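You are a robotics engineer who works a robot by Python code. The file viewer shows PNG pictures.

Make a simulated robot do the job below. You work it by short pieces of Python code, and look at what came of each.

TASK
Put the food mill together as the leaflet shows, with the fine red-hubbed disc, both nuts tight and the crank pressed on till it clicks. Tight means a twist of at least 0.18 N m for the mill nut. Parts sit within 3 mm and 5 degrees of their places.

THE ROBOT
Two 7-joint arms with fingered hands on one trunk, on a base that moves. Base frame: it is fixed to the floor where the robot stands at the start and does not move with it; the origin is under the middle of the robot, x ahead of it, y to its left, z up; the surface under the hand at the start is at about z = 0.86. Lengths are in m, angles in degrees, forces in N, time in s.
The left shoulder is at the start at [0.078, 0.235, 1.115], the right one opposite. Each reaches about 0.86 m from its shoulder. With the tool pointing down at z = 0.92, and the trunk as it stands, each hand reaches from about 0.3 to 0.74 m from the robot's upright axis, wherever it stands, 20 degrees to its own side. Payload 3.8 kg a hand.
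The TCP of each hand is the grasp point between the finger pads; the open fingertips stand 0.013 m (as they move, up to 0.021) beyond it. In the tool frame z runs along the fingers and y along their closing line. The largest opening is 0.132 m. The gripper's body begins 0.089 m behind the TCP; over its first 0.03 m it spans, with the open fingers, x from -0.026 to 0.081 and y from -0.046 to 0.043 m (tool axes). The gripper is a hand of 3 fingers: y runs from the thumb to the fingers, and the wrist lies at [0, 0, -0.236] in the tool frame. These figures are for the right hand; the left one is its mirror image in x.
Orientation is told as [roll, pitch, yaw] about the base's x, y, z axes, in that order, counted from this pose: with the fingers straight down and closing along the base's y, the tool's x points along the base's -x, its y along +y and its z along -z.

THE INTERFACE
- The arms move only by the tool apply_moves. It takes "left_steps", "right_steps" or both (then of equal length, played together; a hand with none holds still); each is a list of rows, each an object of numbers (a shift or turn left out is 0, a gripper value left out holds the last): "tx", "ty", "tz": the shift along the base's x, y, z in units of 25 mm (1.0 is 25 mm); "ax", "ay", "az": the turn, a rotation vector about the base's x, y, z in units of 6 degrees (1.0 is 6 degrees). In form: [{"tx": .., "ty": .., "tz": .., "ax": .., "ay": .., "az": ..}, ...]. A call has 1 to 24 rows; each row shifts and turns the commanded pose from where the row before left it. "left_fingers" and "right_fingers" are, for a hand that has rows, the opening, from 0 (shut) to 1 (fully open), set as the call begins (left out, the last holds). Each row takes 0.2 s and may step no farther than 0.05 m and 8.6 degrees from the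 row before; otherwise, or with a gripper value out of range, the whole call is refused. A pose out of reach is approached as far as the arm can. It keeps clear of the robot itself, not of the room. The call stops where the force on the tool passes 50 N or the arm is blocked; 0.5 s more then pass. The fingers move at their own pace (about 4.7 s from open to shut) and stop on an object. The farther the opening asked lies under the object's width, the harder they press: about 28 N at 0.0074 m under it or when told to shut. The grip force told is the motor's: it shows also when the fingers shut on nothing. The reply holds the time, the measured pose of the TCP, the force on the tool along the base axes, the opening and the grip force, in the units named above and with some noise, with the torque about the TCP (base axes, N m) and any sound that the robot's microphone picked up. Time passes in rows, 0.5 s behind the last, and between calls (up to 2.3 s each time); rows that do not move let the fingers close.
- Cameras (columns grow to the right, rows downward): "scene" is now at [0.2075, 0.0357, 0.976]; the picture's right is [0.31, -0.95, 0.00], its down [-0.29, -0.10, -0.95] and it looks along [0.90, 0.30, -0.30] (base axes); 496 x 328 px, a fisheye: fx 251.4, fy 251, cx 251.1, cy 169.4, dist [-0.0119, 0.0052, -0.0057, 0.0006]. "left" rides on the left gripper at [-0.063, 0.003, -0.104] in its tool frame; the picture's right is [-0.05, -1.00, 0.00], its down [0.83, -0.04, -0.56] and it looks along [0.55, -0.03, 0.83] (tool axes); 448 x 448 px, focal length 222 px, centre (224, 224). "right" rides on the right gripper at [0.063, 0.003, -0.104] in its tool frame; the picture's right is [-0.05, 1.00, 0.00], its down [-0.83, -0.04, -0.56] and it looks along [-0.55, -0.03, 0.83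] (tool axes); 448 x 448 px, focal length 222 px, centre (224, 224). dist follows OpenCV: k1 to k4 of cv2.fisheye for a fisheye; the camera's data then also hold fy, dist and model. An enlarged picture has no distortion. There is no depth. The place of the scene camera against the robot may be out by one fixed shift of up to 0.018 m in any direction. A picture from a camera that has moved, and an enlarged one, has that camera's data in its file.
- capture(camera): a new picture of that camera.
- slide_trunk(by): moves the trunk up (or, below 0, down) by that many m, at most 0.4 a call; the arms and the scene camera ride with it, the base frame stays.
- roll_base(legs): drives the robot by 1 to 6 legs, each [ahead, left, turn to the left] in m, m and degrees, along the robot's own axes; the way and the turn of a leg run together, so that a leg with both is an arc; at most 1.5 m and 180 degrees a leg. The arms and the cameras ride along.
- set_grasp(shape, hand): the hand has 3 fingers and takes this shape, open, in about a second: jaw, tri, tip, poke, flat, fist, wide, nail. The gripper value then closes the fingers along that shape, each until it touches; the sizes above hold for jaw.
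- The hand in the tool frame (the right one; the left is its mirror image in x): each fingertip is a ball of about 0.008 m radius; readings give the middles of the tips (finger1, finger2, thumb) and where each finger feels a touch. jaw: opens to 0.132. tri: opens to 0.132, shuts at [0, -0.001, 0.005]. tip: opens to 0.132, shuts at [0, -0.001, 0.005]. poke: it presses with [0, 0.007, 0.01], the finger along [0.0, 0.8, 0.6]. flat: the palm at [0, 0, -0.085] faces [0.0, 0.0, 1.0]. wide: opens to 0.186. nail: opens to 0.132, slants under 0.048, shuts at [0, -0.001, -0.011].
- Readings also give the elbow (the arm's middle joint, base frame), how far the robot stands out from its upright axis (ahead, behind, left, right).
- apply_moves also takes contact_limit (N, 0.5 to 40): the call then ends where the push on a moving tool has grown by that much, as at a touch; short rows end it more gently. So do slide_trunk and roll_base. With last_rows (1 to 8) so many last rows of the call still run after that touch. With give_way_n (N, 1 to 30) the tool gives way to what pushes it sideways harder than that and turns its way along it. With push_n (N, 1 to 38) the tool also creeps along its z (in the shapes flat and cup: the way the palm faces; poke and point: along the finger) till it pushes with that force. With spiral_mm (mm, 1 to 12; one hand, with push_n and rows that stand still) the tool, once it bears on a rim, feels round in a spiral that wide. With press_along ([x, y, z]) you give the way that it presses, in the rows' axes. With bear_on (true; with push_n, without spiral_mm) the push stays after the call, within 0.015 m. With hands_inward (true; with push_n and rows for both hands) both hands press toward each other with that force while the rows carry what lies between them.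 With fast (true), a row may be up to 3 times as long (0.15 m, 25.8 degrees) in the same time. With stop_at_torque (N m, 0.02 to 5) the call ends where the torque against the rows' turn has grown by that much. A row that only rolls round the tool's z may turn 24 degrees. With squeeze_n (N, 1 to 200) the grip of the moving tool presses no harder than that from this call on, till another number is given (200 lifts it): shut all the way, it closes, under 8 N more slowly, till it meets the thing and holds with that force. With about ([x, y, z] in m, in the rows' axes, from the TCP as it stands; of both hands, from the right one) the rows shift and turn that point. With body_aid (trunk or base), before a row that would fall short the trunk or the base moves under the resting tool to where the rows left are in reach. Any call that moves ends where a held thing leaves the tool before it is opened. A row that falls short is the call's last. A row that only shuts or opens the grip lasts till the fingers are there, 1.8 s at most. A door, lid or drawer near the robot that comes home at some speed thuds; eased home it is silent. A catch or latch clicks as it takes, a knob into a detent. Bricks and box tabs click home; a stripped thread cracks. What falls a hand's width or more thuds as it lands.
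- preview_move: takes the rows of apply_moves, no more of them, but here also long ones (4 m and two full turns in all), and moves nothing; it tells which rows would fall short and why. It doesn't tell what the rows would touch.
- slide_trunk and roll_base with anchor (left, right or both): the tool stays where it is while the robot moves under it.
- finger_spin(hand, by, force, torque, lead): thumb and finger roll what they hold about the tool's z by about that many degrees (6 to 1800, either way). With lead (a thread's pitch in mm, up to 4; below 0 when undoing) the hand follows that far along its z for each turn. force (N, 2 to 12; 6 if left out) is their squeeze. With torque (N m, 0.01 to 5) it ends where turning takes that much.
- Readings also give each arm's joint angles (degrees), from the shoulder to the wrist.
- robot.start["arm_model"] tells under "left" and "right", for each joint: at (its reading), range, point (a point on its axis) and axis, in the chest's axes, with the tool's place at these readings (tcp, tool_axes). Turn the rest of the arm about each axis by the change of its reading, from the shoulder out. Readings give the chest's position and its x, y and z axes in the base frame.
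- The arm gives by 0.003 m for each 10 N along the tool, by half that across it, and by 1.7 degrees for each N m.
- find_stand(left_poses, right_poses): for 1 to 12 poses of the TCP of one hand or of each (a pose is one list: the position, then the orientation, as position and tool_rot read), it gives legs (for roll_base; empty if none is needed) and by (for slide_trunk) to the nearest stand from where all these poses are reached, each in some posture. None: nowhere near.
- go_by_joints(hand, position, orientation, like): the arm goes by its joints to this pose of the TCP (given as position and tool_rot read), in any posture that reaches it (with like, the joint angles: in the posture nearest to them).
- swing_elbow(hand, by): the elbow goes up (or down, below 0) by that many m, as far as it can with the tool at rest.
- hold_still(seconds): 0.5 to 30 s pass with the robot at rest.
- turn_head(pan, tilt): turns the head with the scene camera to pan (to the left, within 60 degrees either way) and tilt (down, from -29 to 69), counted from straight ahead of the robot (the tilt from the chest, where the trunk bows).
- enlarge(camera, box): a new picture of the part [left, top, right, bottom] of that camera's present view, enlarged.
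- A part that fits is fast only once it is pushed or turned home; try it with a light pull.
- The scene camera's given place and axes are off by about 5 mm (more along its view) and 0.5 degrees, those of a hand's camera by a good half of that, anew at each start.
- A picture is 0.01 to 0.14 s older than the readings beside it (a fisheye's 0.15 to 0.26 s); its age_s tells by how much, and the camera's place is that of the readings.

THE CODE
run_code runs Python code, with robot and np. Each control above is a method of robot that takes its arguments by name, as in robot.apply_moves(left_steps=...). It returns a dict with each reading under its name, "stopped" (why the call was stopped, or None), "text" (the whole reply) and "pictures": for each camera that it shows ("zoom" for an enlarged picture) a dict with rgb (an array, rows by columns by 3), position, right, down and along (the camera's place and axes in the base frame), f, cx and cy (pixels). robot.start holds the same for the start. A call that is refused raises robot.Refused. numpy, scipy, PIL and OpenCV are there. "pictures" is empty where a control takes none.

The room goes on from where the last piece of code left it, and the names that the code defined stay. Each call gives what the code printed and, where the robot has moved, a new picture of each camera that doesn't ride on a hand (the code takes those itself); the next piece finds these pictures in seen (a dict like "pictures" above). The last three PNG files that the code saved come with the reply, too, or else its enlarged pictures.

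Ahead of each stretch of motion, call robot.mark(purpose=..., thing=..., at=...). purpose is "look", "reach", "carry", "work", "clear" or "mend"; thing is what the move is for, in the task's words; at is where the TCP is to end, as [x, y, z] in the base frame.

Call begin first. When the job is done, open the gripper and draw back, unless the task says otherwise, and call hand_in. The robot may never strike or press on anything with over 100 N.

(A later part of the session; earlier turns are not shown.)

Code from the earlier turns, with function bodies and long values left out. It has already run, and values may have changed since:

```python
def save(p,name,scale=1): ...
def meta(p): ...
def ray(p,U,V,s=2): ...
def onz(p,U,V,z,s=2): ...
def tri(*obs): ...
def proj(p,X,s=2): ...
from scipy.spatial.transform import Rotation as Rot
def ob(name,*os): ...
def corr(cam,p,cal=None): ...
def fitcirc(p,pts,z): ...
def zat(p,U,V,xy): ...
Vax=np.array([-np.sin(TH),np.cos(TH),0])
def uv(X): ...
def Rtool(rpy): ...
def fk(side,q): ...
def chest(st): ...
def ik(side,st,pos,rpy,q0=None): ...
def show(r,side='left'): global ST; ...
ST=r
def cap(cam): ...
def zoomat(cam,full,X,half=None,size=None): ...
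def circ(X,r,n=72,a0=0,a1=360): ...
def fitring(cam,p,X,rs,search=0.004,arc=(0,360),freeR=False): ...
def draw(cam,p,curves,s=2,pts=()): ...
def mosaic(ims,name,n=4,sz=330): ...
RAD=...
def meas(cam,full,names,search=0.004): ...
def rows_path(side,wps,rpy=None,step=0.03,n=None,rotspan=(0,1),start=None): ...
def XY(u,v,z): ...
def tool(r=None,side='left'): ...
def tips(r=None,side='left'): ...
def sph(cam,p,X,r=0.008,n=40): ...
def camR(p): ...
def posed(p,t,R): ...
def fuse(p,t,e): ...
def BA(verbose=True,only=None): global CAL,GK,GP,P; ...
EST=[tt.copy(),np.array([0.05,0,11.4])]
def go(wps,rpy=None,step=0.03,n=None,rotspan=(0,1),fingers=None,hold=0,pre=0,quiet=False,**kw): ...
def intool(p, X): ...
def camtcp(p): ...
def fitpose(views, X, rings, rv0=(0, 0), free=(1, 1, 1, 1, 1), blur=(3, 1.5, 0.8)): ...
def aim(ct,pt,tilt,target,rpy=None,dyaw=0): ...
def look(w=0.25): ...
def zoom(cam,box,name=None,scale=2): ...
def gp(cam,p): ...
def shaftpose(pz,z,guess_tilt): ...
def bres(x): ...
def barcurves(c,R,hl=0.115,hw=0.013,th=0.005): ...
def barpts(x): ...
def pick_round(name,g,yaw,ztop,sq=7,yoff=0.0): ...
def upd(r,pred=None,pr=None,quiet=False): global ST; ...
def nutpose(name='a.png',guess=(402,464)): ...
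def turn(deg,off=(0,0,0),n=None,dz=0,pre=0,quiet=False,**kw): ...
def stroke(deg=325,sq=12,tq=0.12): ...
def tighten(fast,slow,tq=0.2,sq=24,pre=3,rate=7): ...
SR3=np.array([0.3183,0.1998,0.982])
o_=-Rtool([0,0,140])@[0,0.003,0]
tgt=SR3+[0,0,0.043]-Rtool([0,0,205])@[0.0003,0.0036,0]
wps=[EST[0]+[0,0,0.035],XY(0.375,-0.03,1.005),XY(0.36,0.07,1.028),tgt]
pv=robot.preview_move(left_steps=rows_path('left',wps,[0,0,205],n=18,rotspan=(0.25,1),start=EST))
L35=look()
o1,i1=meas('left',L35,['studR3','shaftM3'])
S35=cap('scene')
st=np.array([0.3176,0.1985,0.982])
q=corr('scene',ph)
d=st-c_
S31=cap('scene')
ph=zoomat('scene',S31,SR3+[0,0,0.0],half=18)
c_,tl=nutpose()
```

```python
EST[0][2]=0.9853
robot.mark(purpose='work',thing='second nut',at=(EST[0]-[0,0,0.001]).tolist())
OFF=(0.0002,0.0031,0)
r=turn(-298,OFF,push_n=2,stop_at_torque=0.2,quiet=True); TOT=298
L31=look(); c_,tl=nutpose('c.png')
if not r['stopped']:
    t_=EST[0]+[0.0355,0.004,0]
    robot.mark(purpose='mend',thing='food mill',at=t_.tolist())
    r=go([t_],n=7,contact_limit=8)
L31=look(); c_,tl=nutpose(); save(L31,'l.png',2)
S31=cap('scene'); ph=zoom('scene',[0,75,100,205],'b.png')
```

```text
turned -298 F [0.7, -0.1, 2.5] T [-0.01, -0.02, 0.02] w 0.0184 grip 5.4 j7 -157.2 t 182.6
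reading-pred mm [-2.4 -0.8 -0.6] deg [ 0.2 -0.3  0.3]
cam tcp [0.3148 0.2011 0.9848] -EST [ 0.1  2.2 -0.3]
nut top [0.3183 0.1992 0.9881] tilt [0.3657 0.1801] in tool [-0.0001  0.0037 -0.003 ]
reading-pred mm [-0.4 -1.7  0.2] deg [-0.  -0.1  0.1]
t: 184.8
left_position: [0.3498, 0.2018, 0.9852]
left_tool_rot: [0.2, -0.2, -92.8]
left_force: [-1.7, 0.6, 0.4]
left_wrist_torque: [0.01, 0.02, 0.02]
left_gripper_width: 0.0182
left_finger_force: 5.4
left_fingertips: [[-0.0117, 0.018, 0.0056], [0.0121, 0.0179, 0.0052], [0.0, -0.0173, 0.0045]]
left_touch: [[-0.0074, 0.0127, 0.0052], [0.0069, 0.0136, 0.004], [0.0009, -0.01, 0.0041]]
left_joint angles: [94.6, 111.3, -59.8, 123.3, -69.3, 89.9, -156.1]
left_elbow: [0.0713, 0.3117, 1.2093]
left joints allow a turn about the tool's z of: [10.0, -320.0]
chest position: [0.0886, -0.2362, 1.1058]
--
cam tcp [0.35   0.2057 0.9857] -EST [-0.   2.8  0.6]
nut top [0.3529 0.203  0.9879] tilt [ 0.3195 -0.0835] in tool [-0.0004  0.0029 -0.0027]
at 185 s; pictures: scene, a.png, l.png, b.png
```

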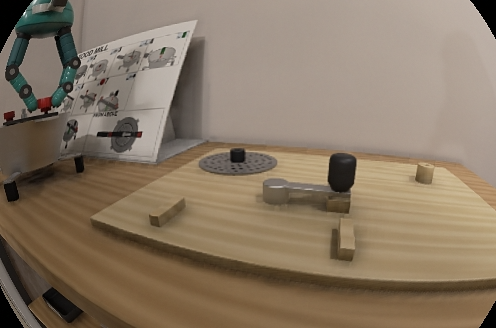

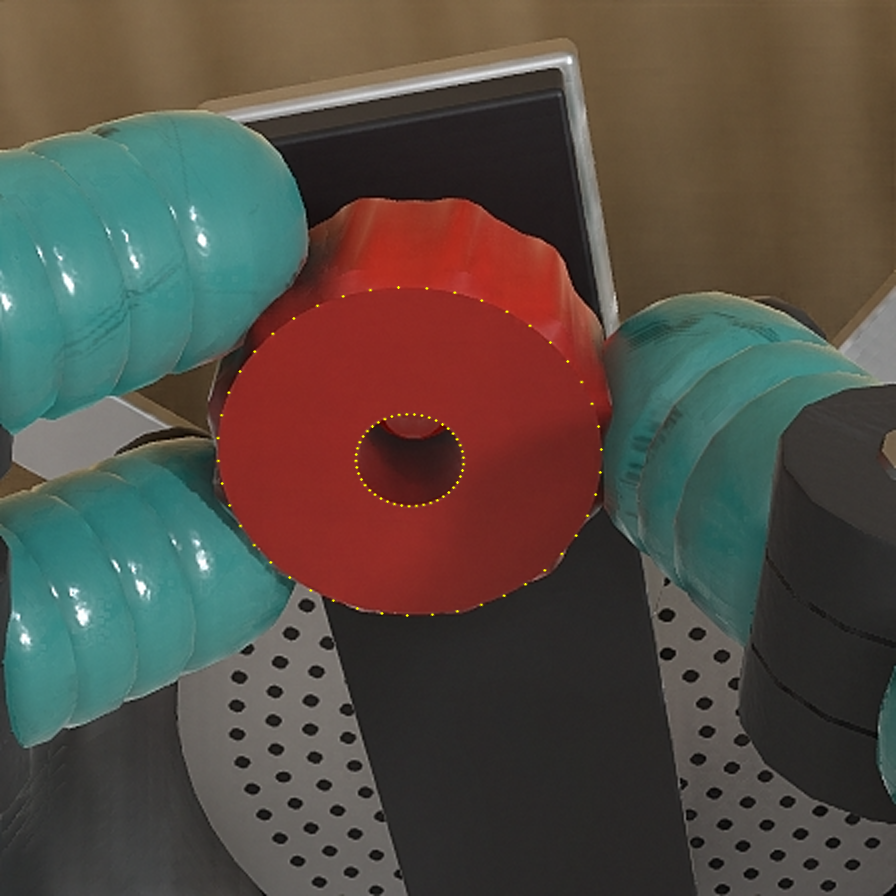

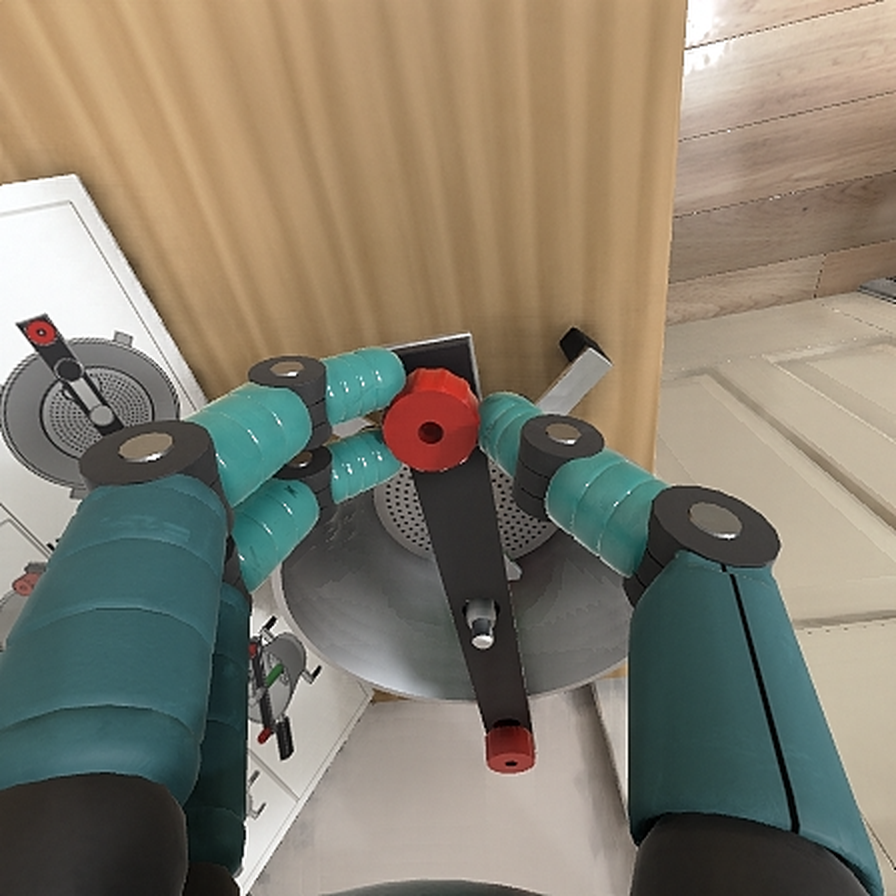

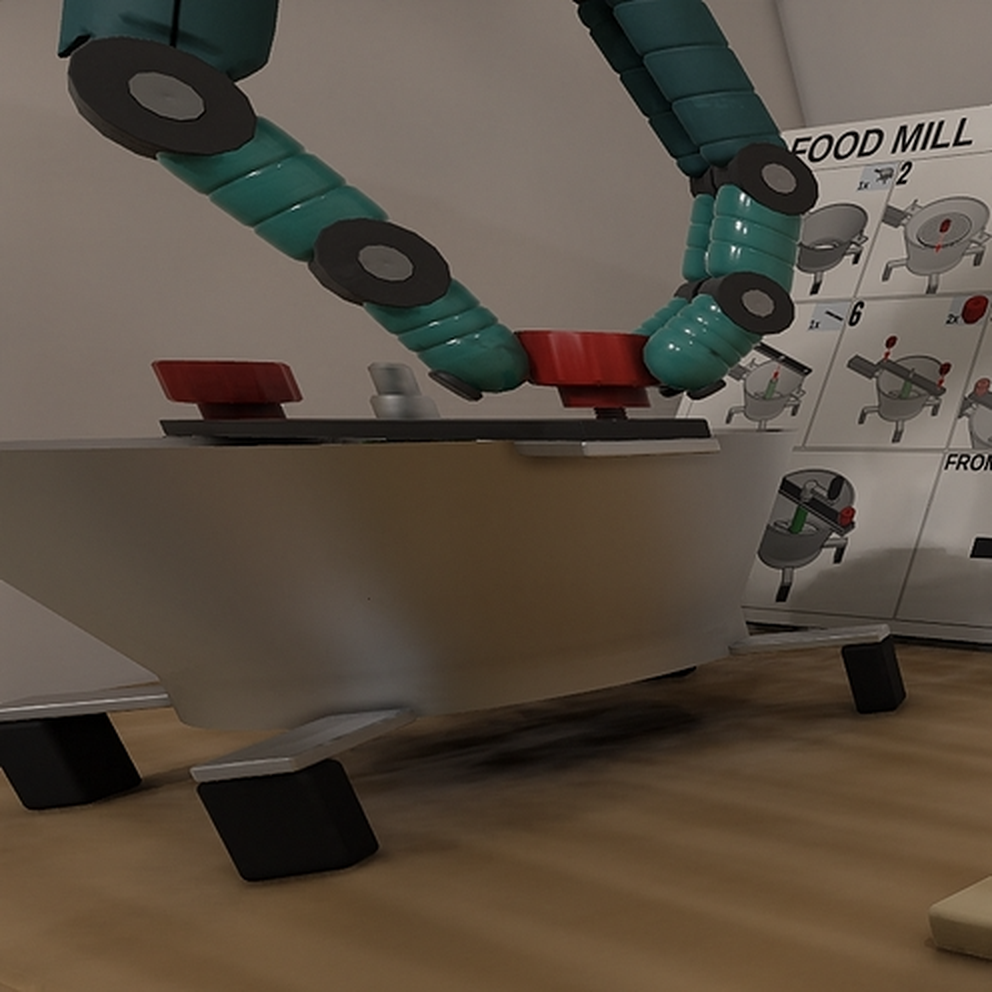

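```python
robot.mark(purpose='work',thing='second nut',at=(EST[0]-[0,0,0.003]).tolist())
OFF=(0.0,0.003,0)
def windback(deg):
    L=look(); c_,tl=nutpose('a.png',guess=(410,462))
    ab=Rtool(EST[1])@np.array(OFF); sh=c_-(EST[0]+ab); sh[2]-=0.0022; sh=np.clip(sh,-0.003,0.003)
    n=int(np.ceil(deg/23.5)); rows=[{}]*2+[{'az':deg/n/6,'tx':sh[0]/n/.025,'ty':sh[1]/n/.025,'tz':sh[2]/n/.025}]*n
    r=robot.apply_moves(left_steps=rows,about=ab.tolist(),left_fingers=0.25)
    upd(r,EST[0]+sh+ab-Rot.from_euler('z',deg,degrees=True).apply(ab),EST[1]+[0,0,deg],2); print('back j7',r['left_joint angles'][6]); return r
ims=[]
for k in range(3):
    r=windback(318)
    if r['stopped']: break
    r=turn(-320,OFF,pre=3,dz=-0.0009,left_fingers=0.0,squeeze_n=10,stop_at_torque=0.13,quiet=True); TOT+=320
    S31=cap('scene'); ph=zoomat('scene',S31,[0.353,0.203,0.978],half=16); ims.append(np.asarray(ph['rgb']))
    if r['stopped']: break
mosaic(ims,'b.png',sz=496)
L31=look(); c_,tl=nutpose()
```

```text
cam tcp [0.35   0.2057 0.9857] -EST [-0.   2.1  0.5]
nut top [0.3529 0.2036 0.988 ] tilt [ 0.3237 -0.0822] in tool [-0.0004  0.0029 -0.0026]
back j7 161.3
turned -320 F [0.2, 0.4, 0.0] T [0.07, 0.0, 0.08] w 0.0173 grip 7.5 j7 -158.7 t 194.2
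reading-pred mm [ 0.6 -0.9 -1.7] deg [-0.1 -0.1 -0.2]
cam tcp [0.3508 0.2059 0.9823] -EST [ 0.9  3.  -1.4]
nut top [0.3528 0.2028 0.9866] tilt [ 0.3461 -0.1219] in tool [-0.0006  0.0027 -0.0033]
back j7 159.1
turned -320 F [0.3, -1.2, -0.6] T [-0.01, 0.0, 0.02] w 0.016 grip 10.3 j7 -160.8 t 203.3
reading-pred mm [-0.  -2.1 -0.8] deg [ 0.1  0.  -0.1]
cam tcp [0.351 0.205 0.982] -EST [ 1.3  2.5 -1.4]
nut top [0.3523 0.2024 0.9858] tilt [0.2439 0.3055] in tool [-0.0005  0.0023 -0.0028]
back j7 156.5
turned -320 F [0.4, -2.9, 0.7] T [-0.03, 0.03, 0.03] w 0.0161 grip 10.0 j7 -163.9 t 212.6
reading-pred mm [ 0.3 -0.9 -0.6] deg [ 0.2 -0.2 -0.3]
cam tcp [0.348  0.2051 0.9821] -EST [-0.5  2.5 -0.2]
nut top [0.3512 0.2024 0.9852] tilt [0.4382 0.0615] in tool [-0.0004  0.0029 -0.0029]
at 213 s; pictures: scene, b.png, a.png
```

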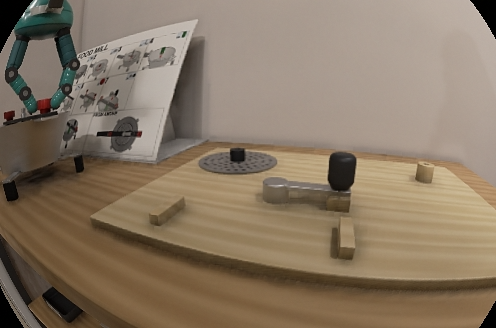

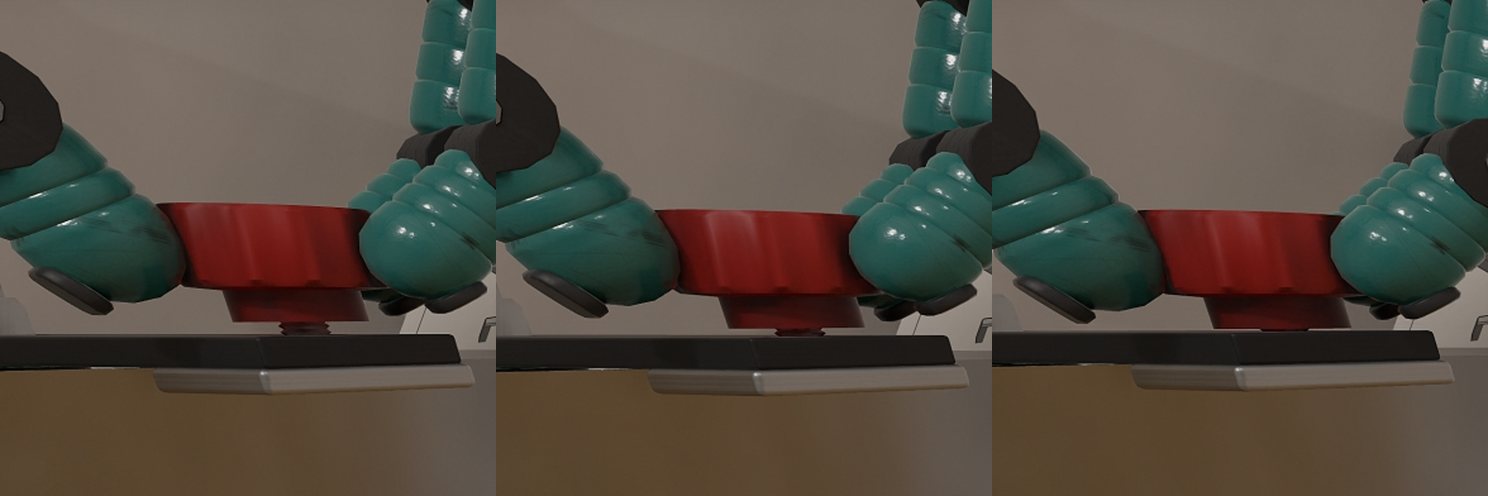

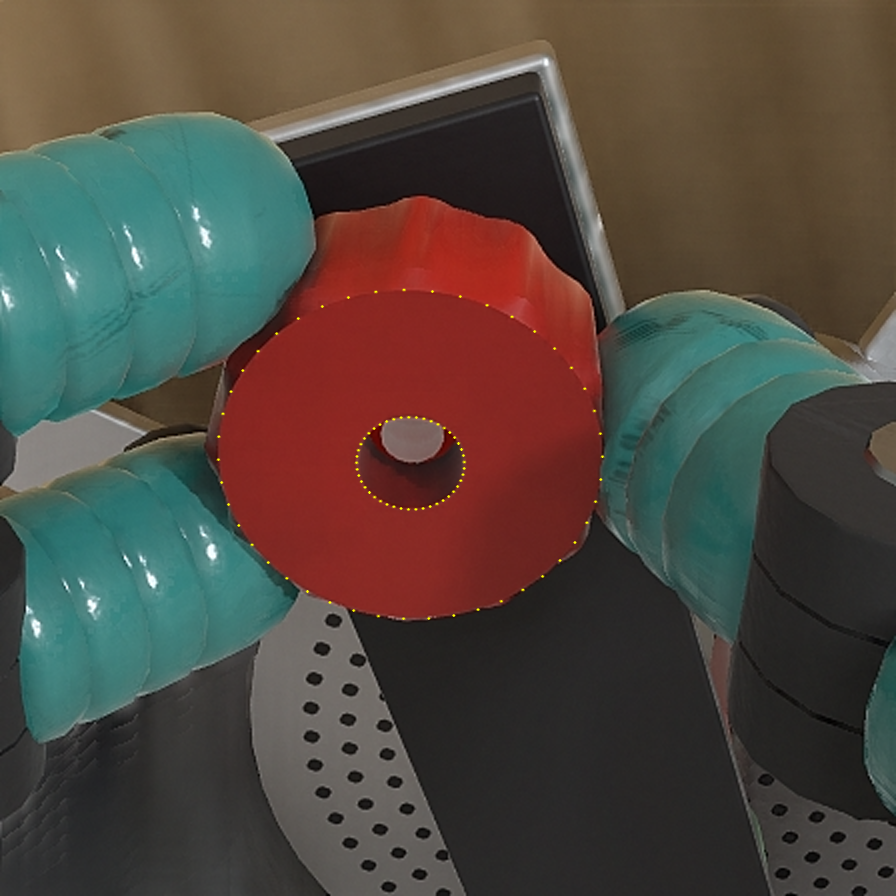

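```python
r=windback(328)
r=tighten(205,70,tq=0.21,sq=25,pre=4,rate=7)
def millyaw():
    L=look(); c_,tl=nutpose(guess=(415,455)); save(L,'l.png',2); return L,c_
L31,c_=millyaw()
```

```text
cam tcp [0.348  0.2051 0.9821] -EST [-0.4  1.9 -0.2]
nut top [0.3511 0.2028 0.9852] tilt [0.44   0.0451] in tool [-0.0004  0.0029 -0.0029]
back j7 164.6
turned -256.0
reading-pred mm [-0.3 -0.1  0.1] deg [0.1 0.1 0. ]
t: 223.2
left_position: [0.3493, 0.1999, 0.9829]
left_tool_rot: [0.2, 0.1, -27.3]
left_force: [-0.8, -1.7, -0.1]
left_wrist_torque: [0.07, -0.02, 0.15]
left_gripper_width: 0.0168
left_finger_force: 24.5
left_fingertips: [[-0.0119, 0.0162, 0.0057], [0.0118, 0.0155, 0.0056], [-0.0007, -0.015, 0.004]]
left_touch: [[-0.0086, 0.0132, 0.0049], [0.0097, 0.0116, 0.0054], [0.0005, -0.0095, 0.0042]]
left_joint angles: [56.4, 111.1, -21.1, 122.1, -67.9, 89.6, -89.8]
left_elbow: [0.0723, 0.3114, 1.2087]
left joints allow a turn about the tool's z of: [80.0, -280.0]
chest position: [0.0885, -0.2349, 1.107]
stopped in row 21 (left hand): the torque grew by the amount asked; the commanded pose is now the measured one
--
cam tcp [0.3492 0.2005 0.9824] -EST [-0.3  0.6 -0.4]
nut top [0.3514 0.2026 0.9849] tilt [0.0505 0.0787] in tool [-0.0006  0.0031 -0.0022]
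at 223 s; pictures: scene, a.png, l.png
```

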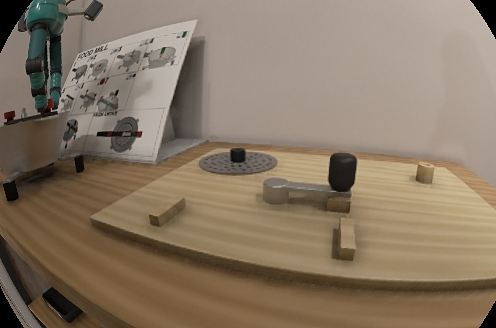

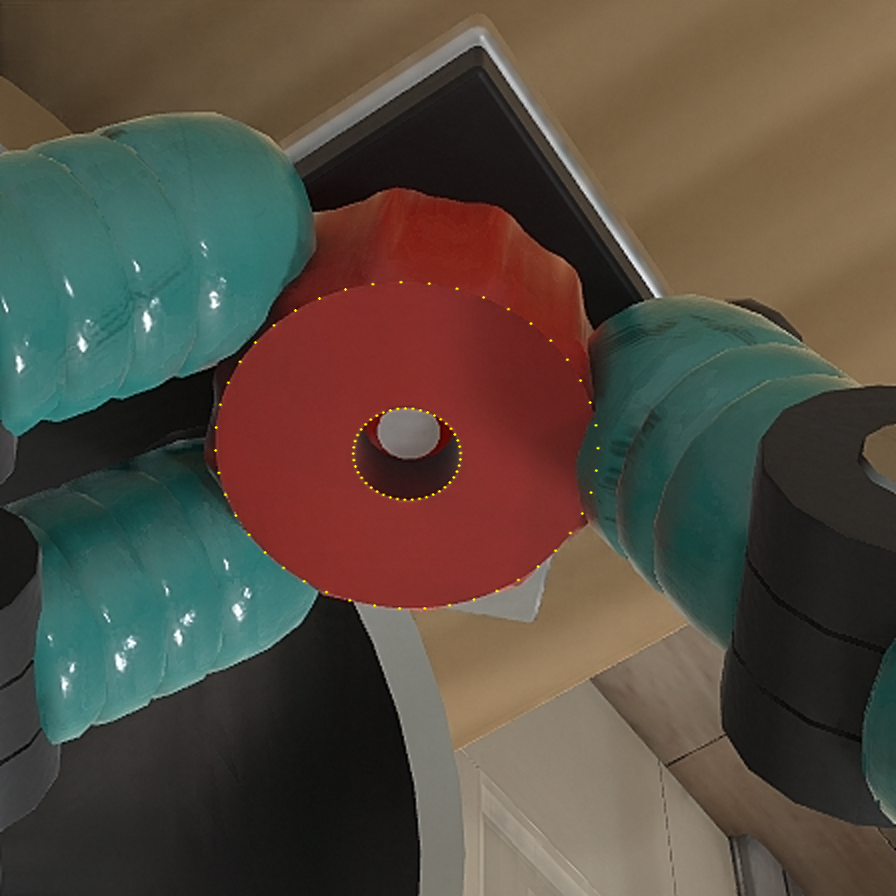

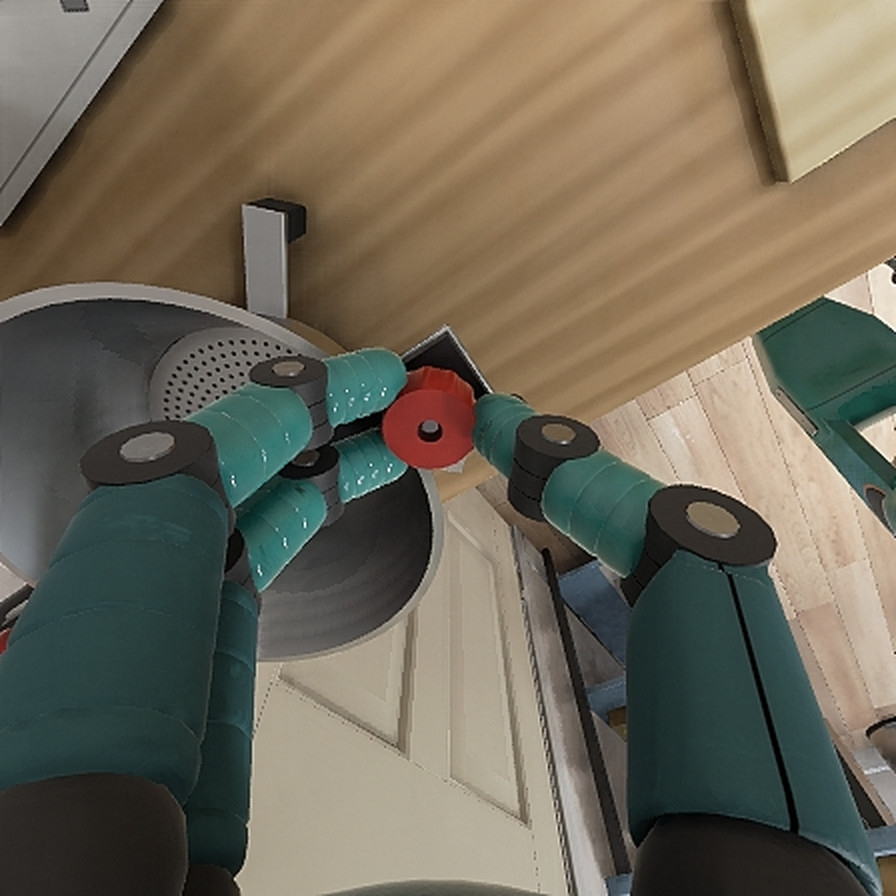

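```python
OFF=(-0.0006,0.003,0)
r=turn(-18,OFF,n=4,push_n=2.5)
L31,c_=millyaw()
```

```text
turned -18 F [-4.0, -0.4, 1.4] T [0.03, 0.01, 0.18] w 0.0168 grip 25.3 j7 -107.8 t 224.4
reading-pred mm [-1.2 -0.5 -2.2] deg [0.4 0.3 0.2]
t: 224.4
left_position: [0.3476, 0.2003, 0.9805]
left_tool_rot: [0.5, 0.3, -45.1]
left_force: [-4.0, -0.4, 1.4]
left_wrist_torque: [0.03, 0.01, 0.18]
left_gripper_width: 0.0168
left_finger_force: 25.3
left_fingertips: [[-0.0119, 0.0162, 0.0057], [0.0118, 0.0155, 0.0056], [-0.0007, -0.015, 0.004]]
left_touch: [[-0.0084, 0.0143, 0.0054], [0.0076, 0.0119, 0.0047], [0.0, -0.0094, 0.0047]]
left_joint angles: [56.1, 111.7, -21.3, 122.5, -68.0, 88.8, -107.8]
left_elbow: [0.0701, 0.3106, 1.214]
left joints allow a turn about the tool's z of: [60.0, -300.0]
chest position: [0.088, -0.235, 1.107]
--
cam tcp [0.3469 0.2017 0.9824] -EST [-1.5  1.1  0.4]
nut top [0.351  0.2026 0.9848] tilt [0.1155 0.1539] in tool [-0.0009  0.0033 -0.0027]
at 224 s; pictures: scene, a.png, l.png
```

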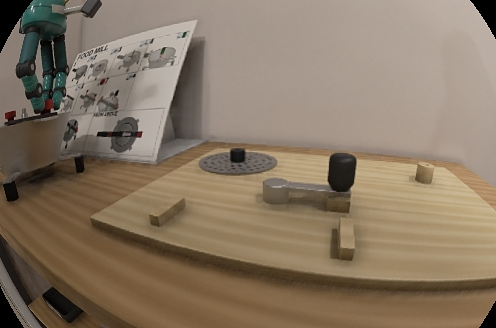

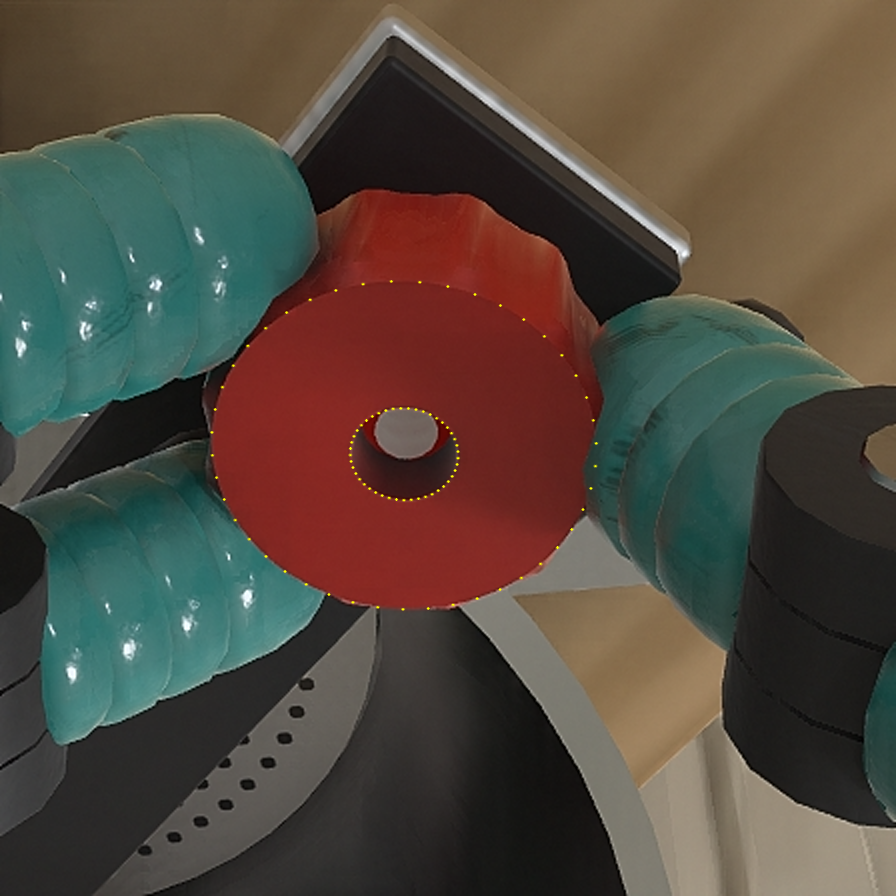

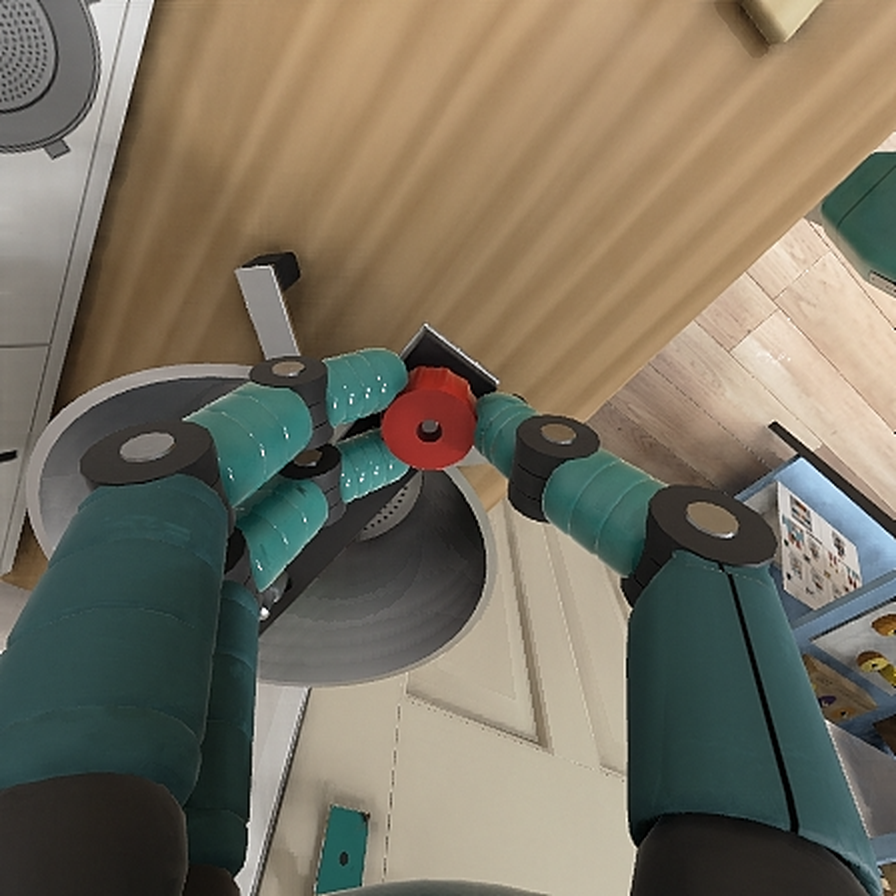

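```python
r=turn(-24,OFF,n=4,pre=1,left_fingers=0.0,squeeze_n=200,stop_at_torque=0.1)
L31,c_=millyaw()
```

```text
turned -24 F [-0.7, 3.3, 2.3] T [-0.05, -0.07, 0.07] w 0.0154 grip 28.0 j7 -133.1 t 225.9
reading-pred mm [ 0.6  1.2 -2.2] deg [ 0.2  0.1 -0.3]
t: 225.9
left_position: [0.3481, 0.2033, 0.9798]
left_tool_rot: [0.6, 0.3, -69.5]
left_force: [-0.7, 3.3, 2.3]
left_wrist_torque: [-0.05, -0.07, 0.07]
left_gripper_width: 0.0154
left_finger_force: 28.0
left_fingertips: [[-0.0112, 0.0189, 0.0054], [0.0121, 0.0076, 0.0016], [-0.0005, -0.0143, 0.0034]]
left_touch: [[-0.0103, 0.0149, 0.0055], [0.0063, 0.0069, 0.002], [-0.0026, -0.0091, 0.004]]
left_joint angles: [55.8, 112.9, -22.0, 122.4, -67.7, 87.4, -133.1]
left_elbow: [0.0663, 0.3066, 1.2167]
left joints allow a turn about the tool's z of: [40.0, -320.0]
chest position: [0.0883, -0.2348, 1.107]
--
cam tcp [0.3482 0.2044 0.9797] -EST [ 0.5  1.8 -1.6]
nut top [0.3541 0.1997 0.9878] tilt [-10.5155   1.0036] in tool [-0.0052  0.0047 -0.0069]
at 226 s; pictures: scene, a.png, l.png
```

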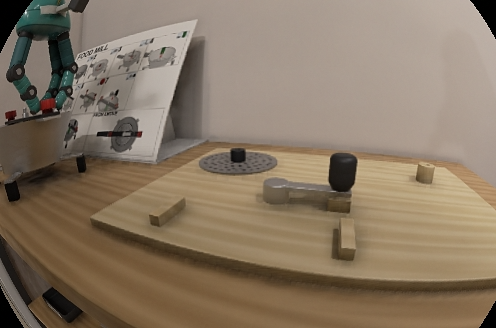

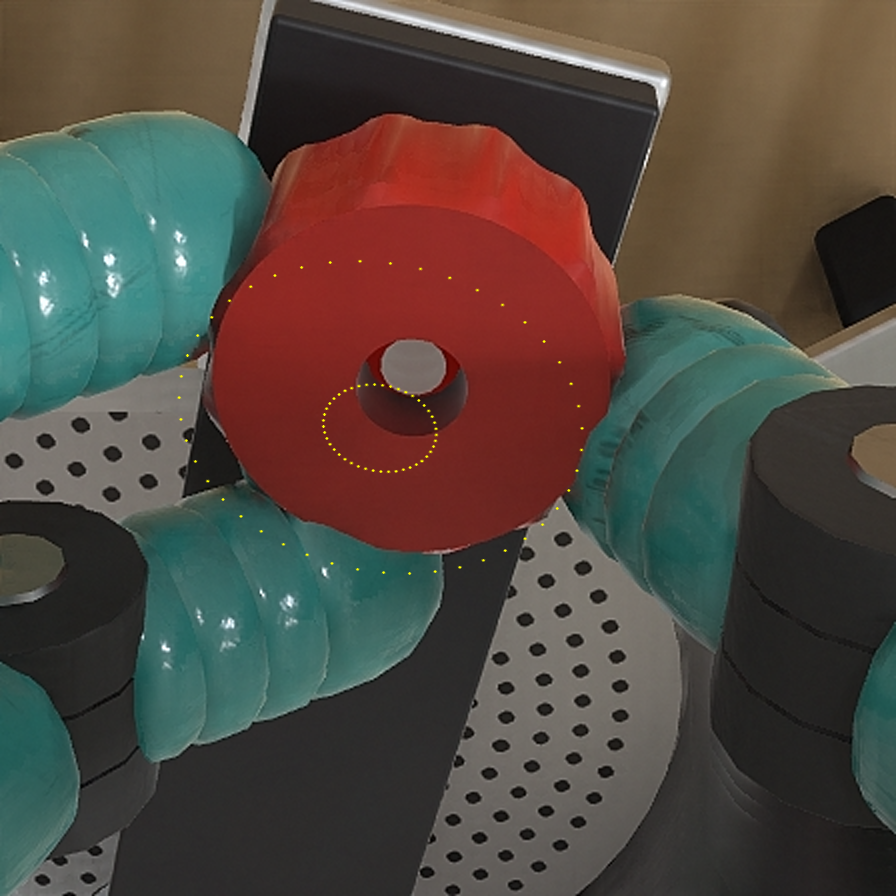

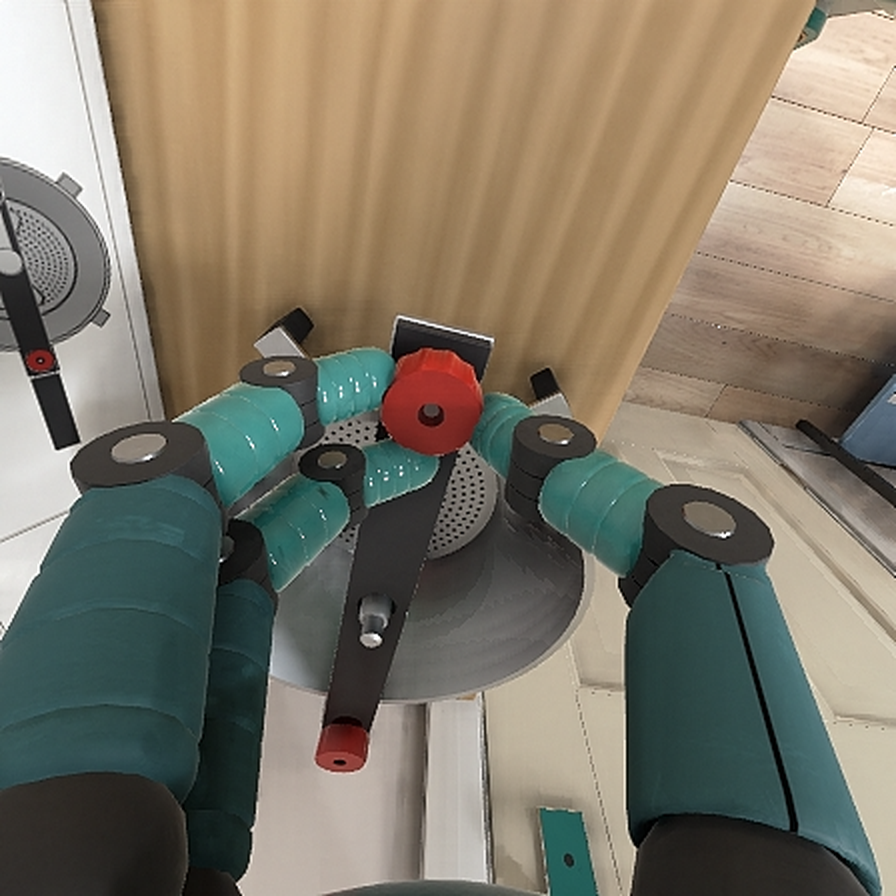

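```python
c_,tl=nutpose(guess=(412,385))
t_=c_-Rtool([0,0,11])@[0.001,0.003,0]; t_[2]=c_[2]-0.0022
r=go([t_],[0,0,11],n=12,pre=3,fingers=0.26,quiet=True)
L31=look(); c_,tl=nutpose('c.png',guess=(410,470)); save(L31,'b.png',2)
```

```text
nut top [0.3528 0.198  0.9849] tilt [-0.624  -0.1196] in tool [-0.0064  0.0029 -0.004 ]
reading-pred mm [ 1.1 -1.3 -0.2] deg [-0.3 -0.2  0. ]
cam tcp [0.354 0.193 0.982] -EST [-0.8 -1.8 -0.6]
nut top [0.3533 0.1987 0.9839] tilt [0.2198 0.1354] in tool [ 0.0004  0.0045 -0.0015]
at 230 s; pictures: scene, a.png, c.png, b.png
```

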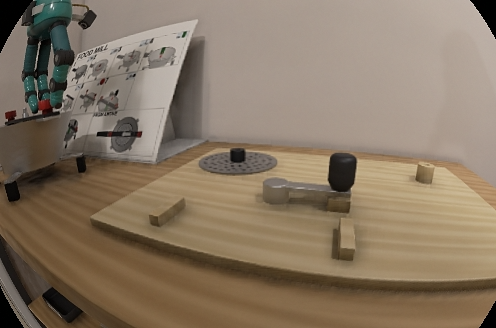

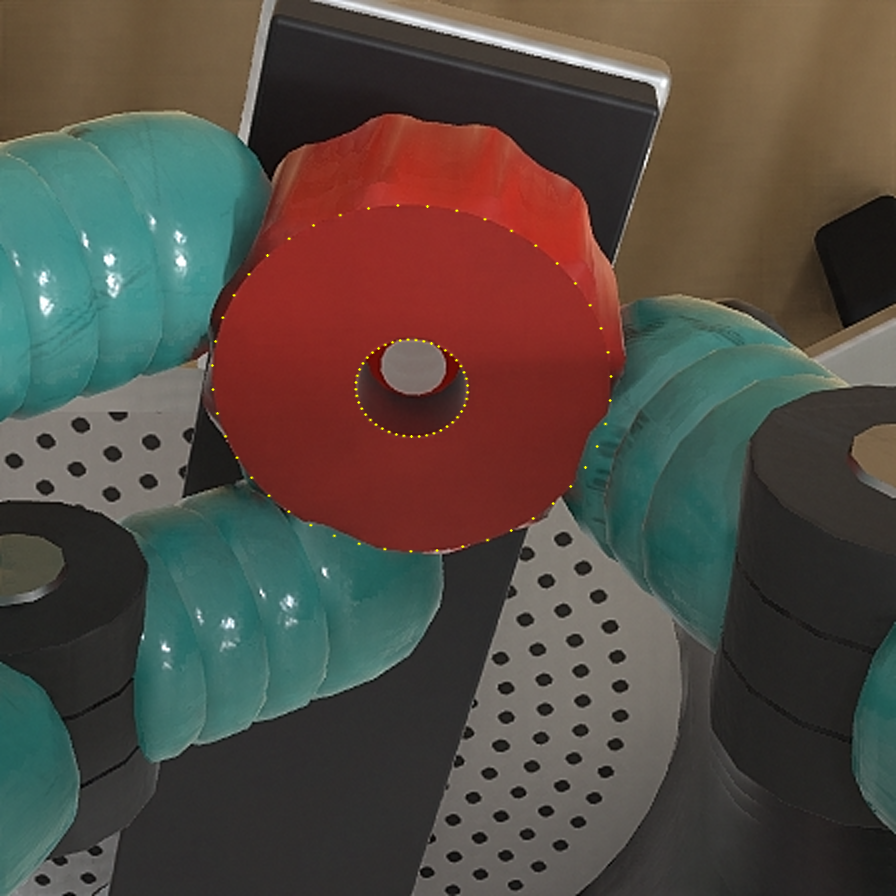

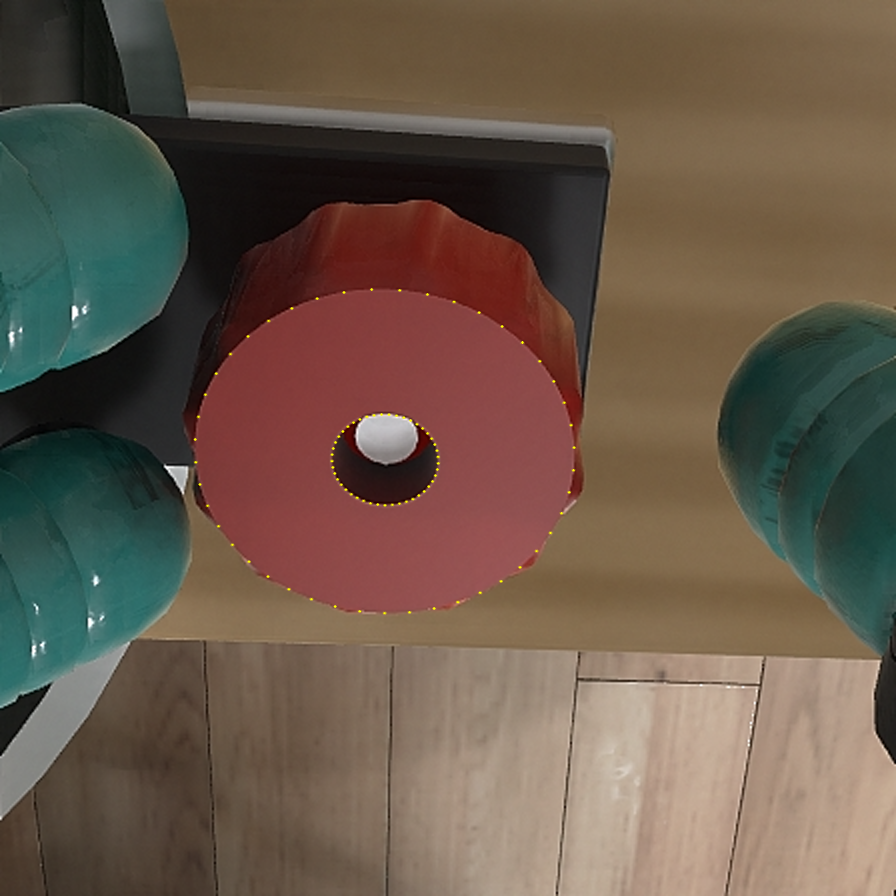

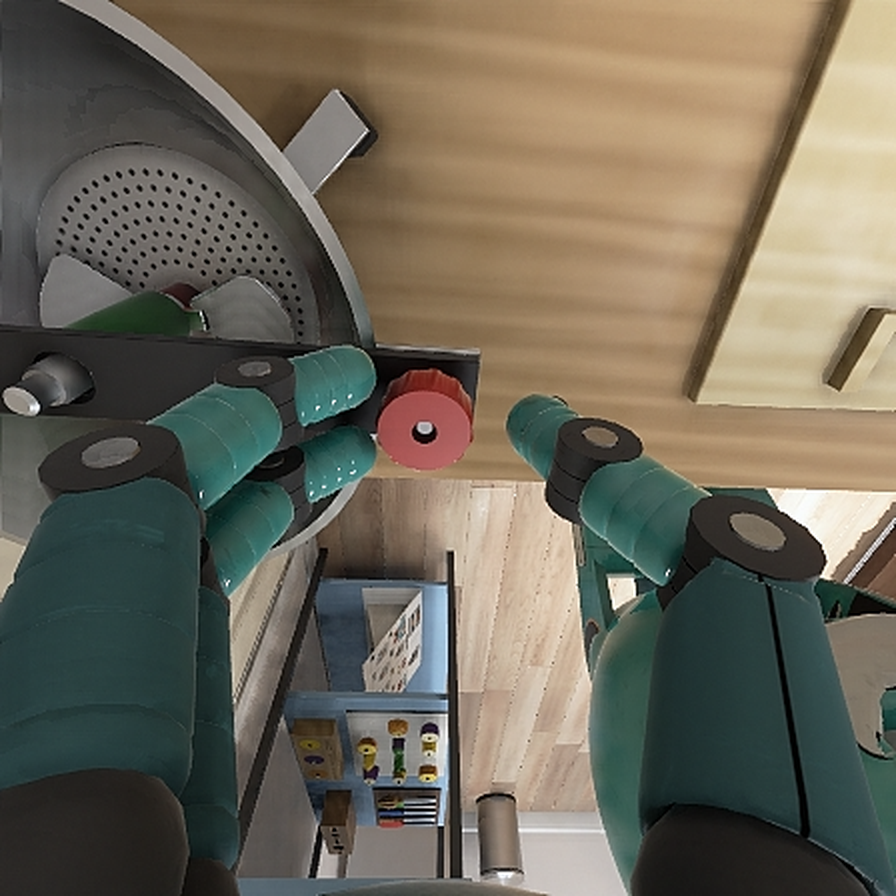

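```python
def ribang(pz,c_,U,V):
    X=onz(corr('left',pz),U,V,c_[2]-0.0122)-c_; return np.degrees(np.arctan2(X[1],X[0]))
pz=zoom('left',[165,160,275,270]); sm=onz(corr('left',L31),21,401,0.9829)
print('ribs',ribang(pz,c_,335,203),ribang(pz,c_,425,201),'mill',np.degrees(np.arctan2(*(sm-c_)[[1,0]])))
r=go([EST[0]+Rtool(EST[1])@[-0.0006,0.0015,0.0005]],n=2,hold=3,fingers=0.0,squeeze_n=200)
OFF=(0.001,0.003,0)
r=turn(-36,OFF,n=5,stop_at_torque=0.26)
L31,c_=millyaw()
```

```text
ribs 29.150135013478202 2.4104978885953003 mill 98.60588300629908
reading-pred mm [ 0.2 -0.1  0.2] deg [-0.  -0.1 -0.1]
t: 232.4
left_position: [0.3551, 0.1959, 0.9822]
left_tool_rot: [-0.2, -0.2, 10.9]
left_force: [-0.2, -0.7, -0.3]
left_mean force: [-0.34, -1.45, 0.39]
left_wrist_torque: [0.01, 0.05, -0.03]
left_gripper_width: 0.0191
left_finger_force: 19.4
left_fingertips: [[-0.0118, 0.0175, 0.0041], [0.0117, 0.0194, 0.0048], [0.0, -0.0148, 0.0034]]
left_touch: [[-0.0077, 0.0128, 0.0039], [0.0077, 0.0142, 0.0045], [-0.0001, -0.0092, 0.0024]]
left_joint angles: [55.9, 108.2, -18.9, 121.6, -69.1, 91.6, -50.3]
left_elbow: [0.0818, 0.3141, 1.1973]
left joints allow a turn about the tool's z of: [120.0, -220.0]
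chest position: [0.0885, -0.2349, 1.107]
--
turned -21.3 F [-1.8, -0.5, -0.2] T [0.03, 0.01, 0.18] w 0.0185 grip 28.3 j7 -71.3 t 233.8
reading-pred mm [-0.5 -0.1 -0.9] deg [0.4 0.3 0. ]
t: 233.8
left_position: [0.3533, 0.1955, 0.9811]
left_tool_rot: [0.2, 0.1, -10.4]
left_force: [-1.8, -0.5, -0.2]
left_wrist_torque: [0.03, 0.01, 0.18]
left_gripper_width: 0.0185
left_finger_force: 28.3
left_fingertips: [[-0.0124, 0.0158, 0.0043], [0.0118, 0.0176, 0.0052], [-0.0002, -0.014, 0.0031]]
left_touch: [[-0.008, 0.0132, 0.003], [0.0091, 0.0141, 0.0051], [0.0019, -0.0092, 0.0024]]
left_joint angles: [55.0, 108.1, -18.0, 121.8, -69.2, 91.9, -71.3]
left_elbow: [0.0804, 0.3151, 1.1971]
left joints allow a turn about the tool's z of: [100.0, -240.0]
chest position: [0.0884, -0.2348, 1.107]
stopped in row 4 (left hand): the torque grew by the amount asked; the commanded pose is now the measured one
--
cam tcp [0.3522 0.196  0.9811] -EST [-1.5  0.4 -0.6]
nut top [0.3529 0.1995 0.9839] tilt [0.047  0.2748] in tool [ 0.001   0.0037 -0.0023]
at 234 s; pictures: scene, a.png, l.png
```

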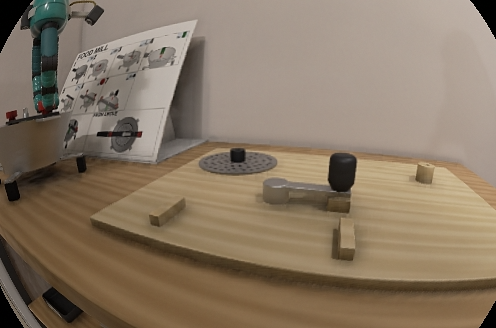

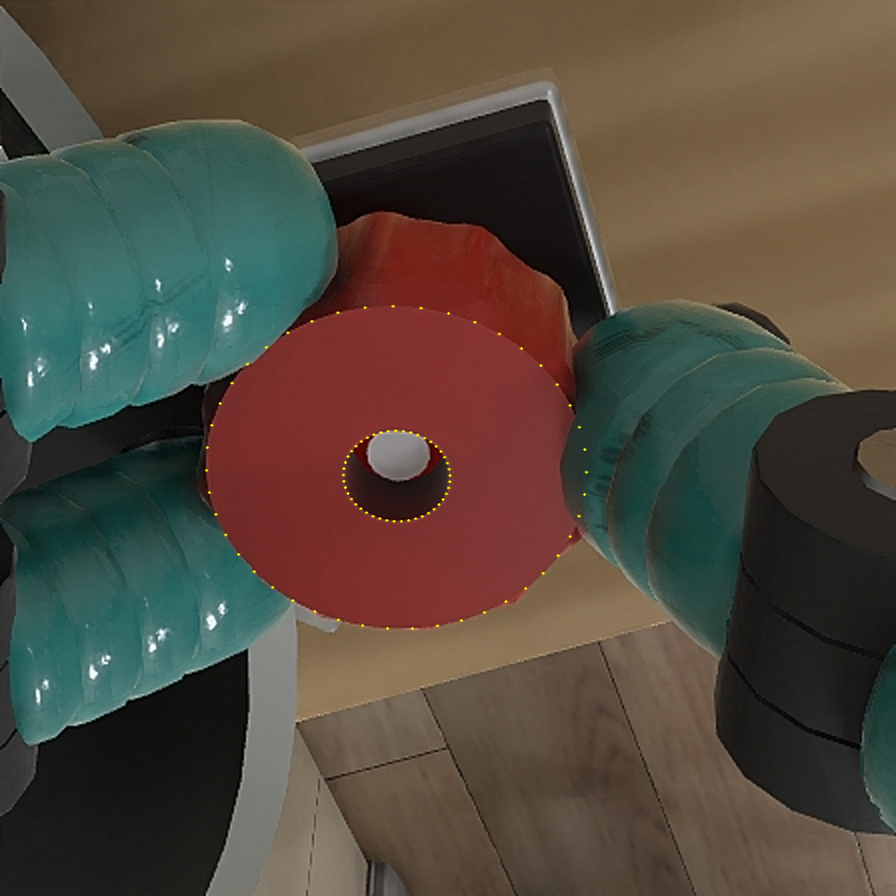

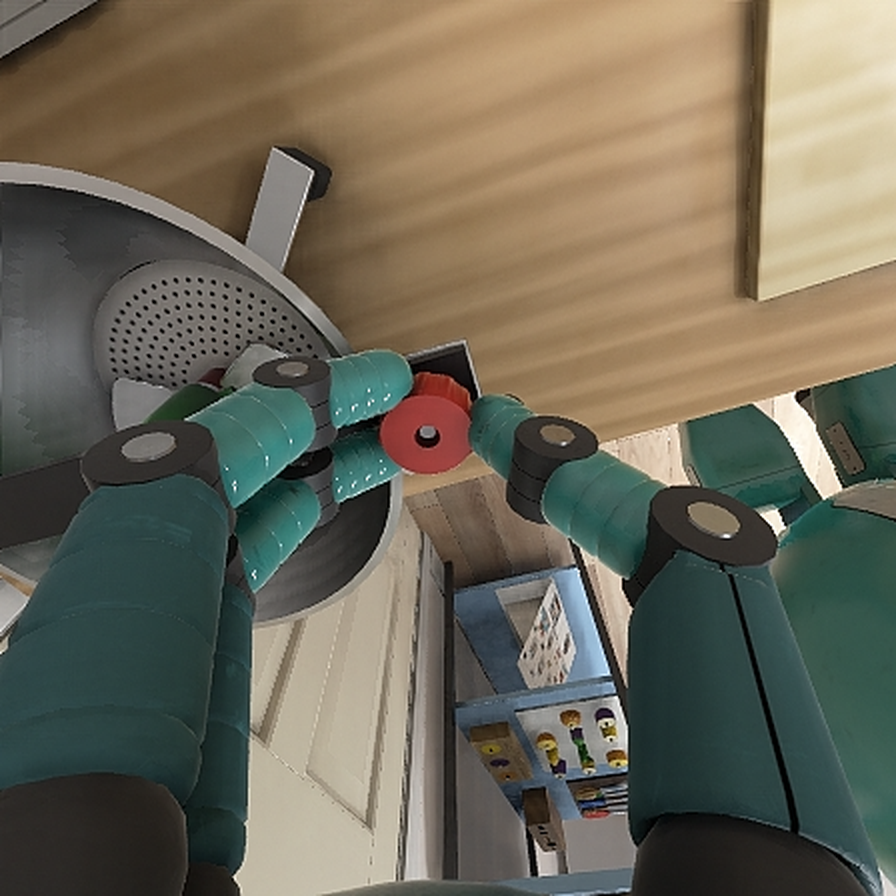

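```python
pz=zoom('left',[165,160,275,270]); print('ribs',ribang(pz,c_,383,212),ribang(pz,c_,480,226))
NR=c_.copy(); CH=P['crankhub'].copy(); print(CH)
up=EST[0]+[0,0,0.03]
robot.mark(purpose='clear',thing='second nut',at=up.tolist())
r=go([up],n=3,pre=3,fingers=0.28,quiet=True)
CY=80.7; o_=-Rtool([0,0,CY])@[0,0.003,0]
robot.mark(purpose='reach',thing='crank',at=(CH+o_-[0,0,0.0015]).tolist())
r=go([XY(0.40,0.05,1.012),CH+o_+0.03*Vax+[0,0,0.068],CH+o_+[0,0,0.036]],[0,0,CY],n=15,quiet=True)
L40=look(); save(L40,'l.png',2); RAD['crankhub']=[0.0112]; o1,i1=meas('left',L40,['crankhub']); mosaic(i1,'c.png',sz=448)
S40=cap('scene'); ph=zoomat('scene',S40,CH-0.025*Vax,half=55); save(ph,'b.png',2)
```

```text
ribs -3.0265455616721137 -31.911608857134727
[ 0.4583 -0.0747  0.8887]
reading-pred mm [ 1.  -0.6 -0.2] deg [ 0.1  0.  -0.5]
reading-pred mm [ 0.9  0.3 -0.5] deg [ 0.  -0.3 -0.1]
cam tcp [ 0.4624 -0.0772  0.9241] -EST [ 0.8 -2.1 -0.4]
left crankhub [ 0.4579 -0.0742  0.8887] [-0.4  0.5] [0.0114]
at 240 s; pictures: scene, l.png, c.png, b.png
```

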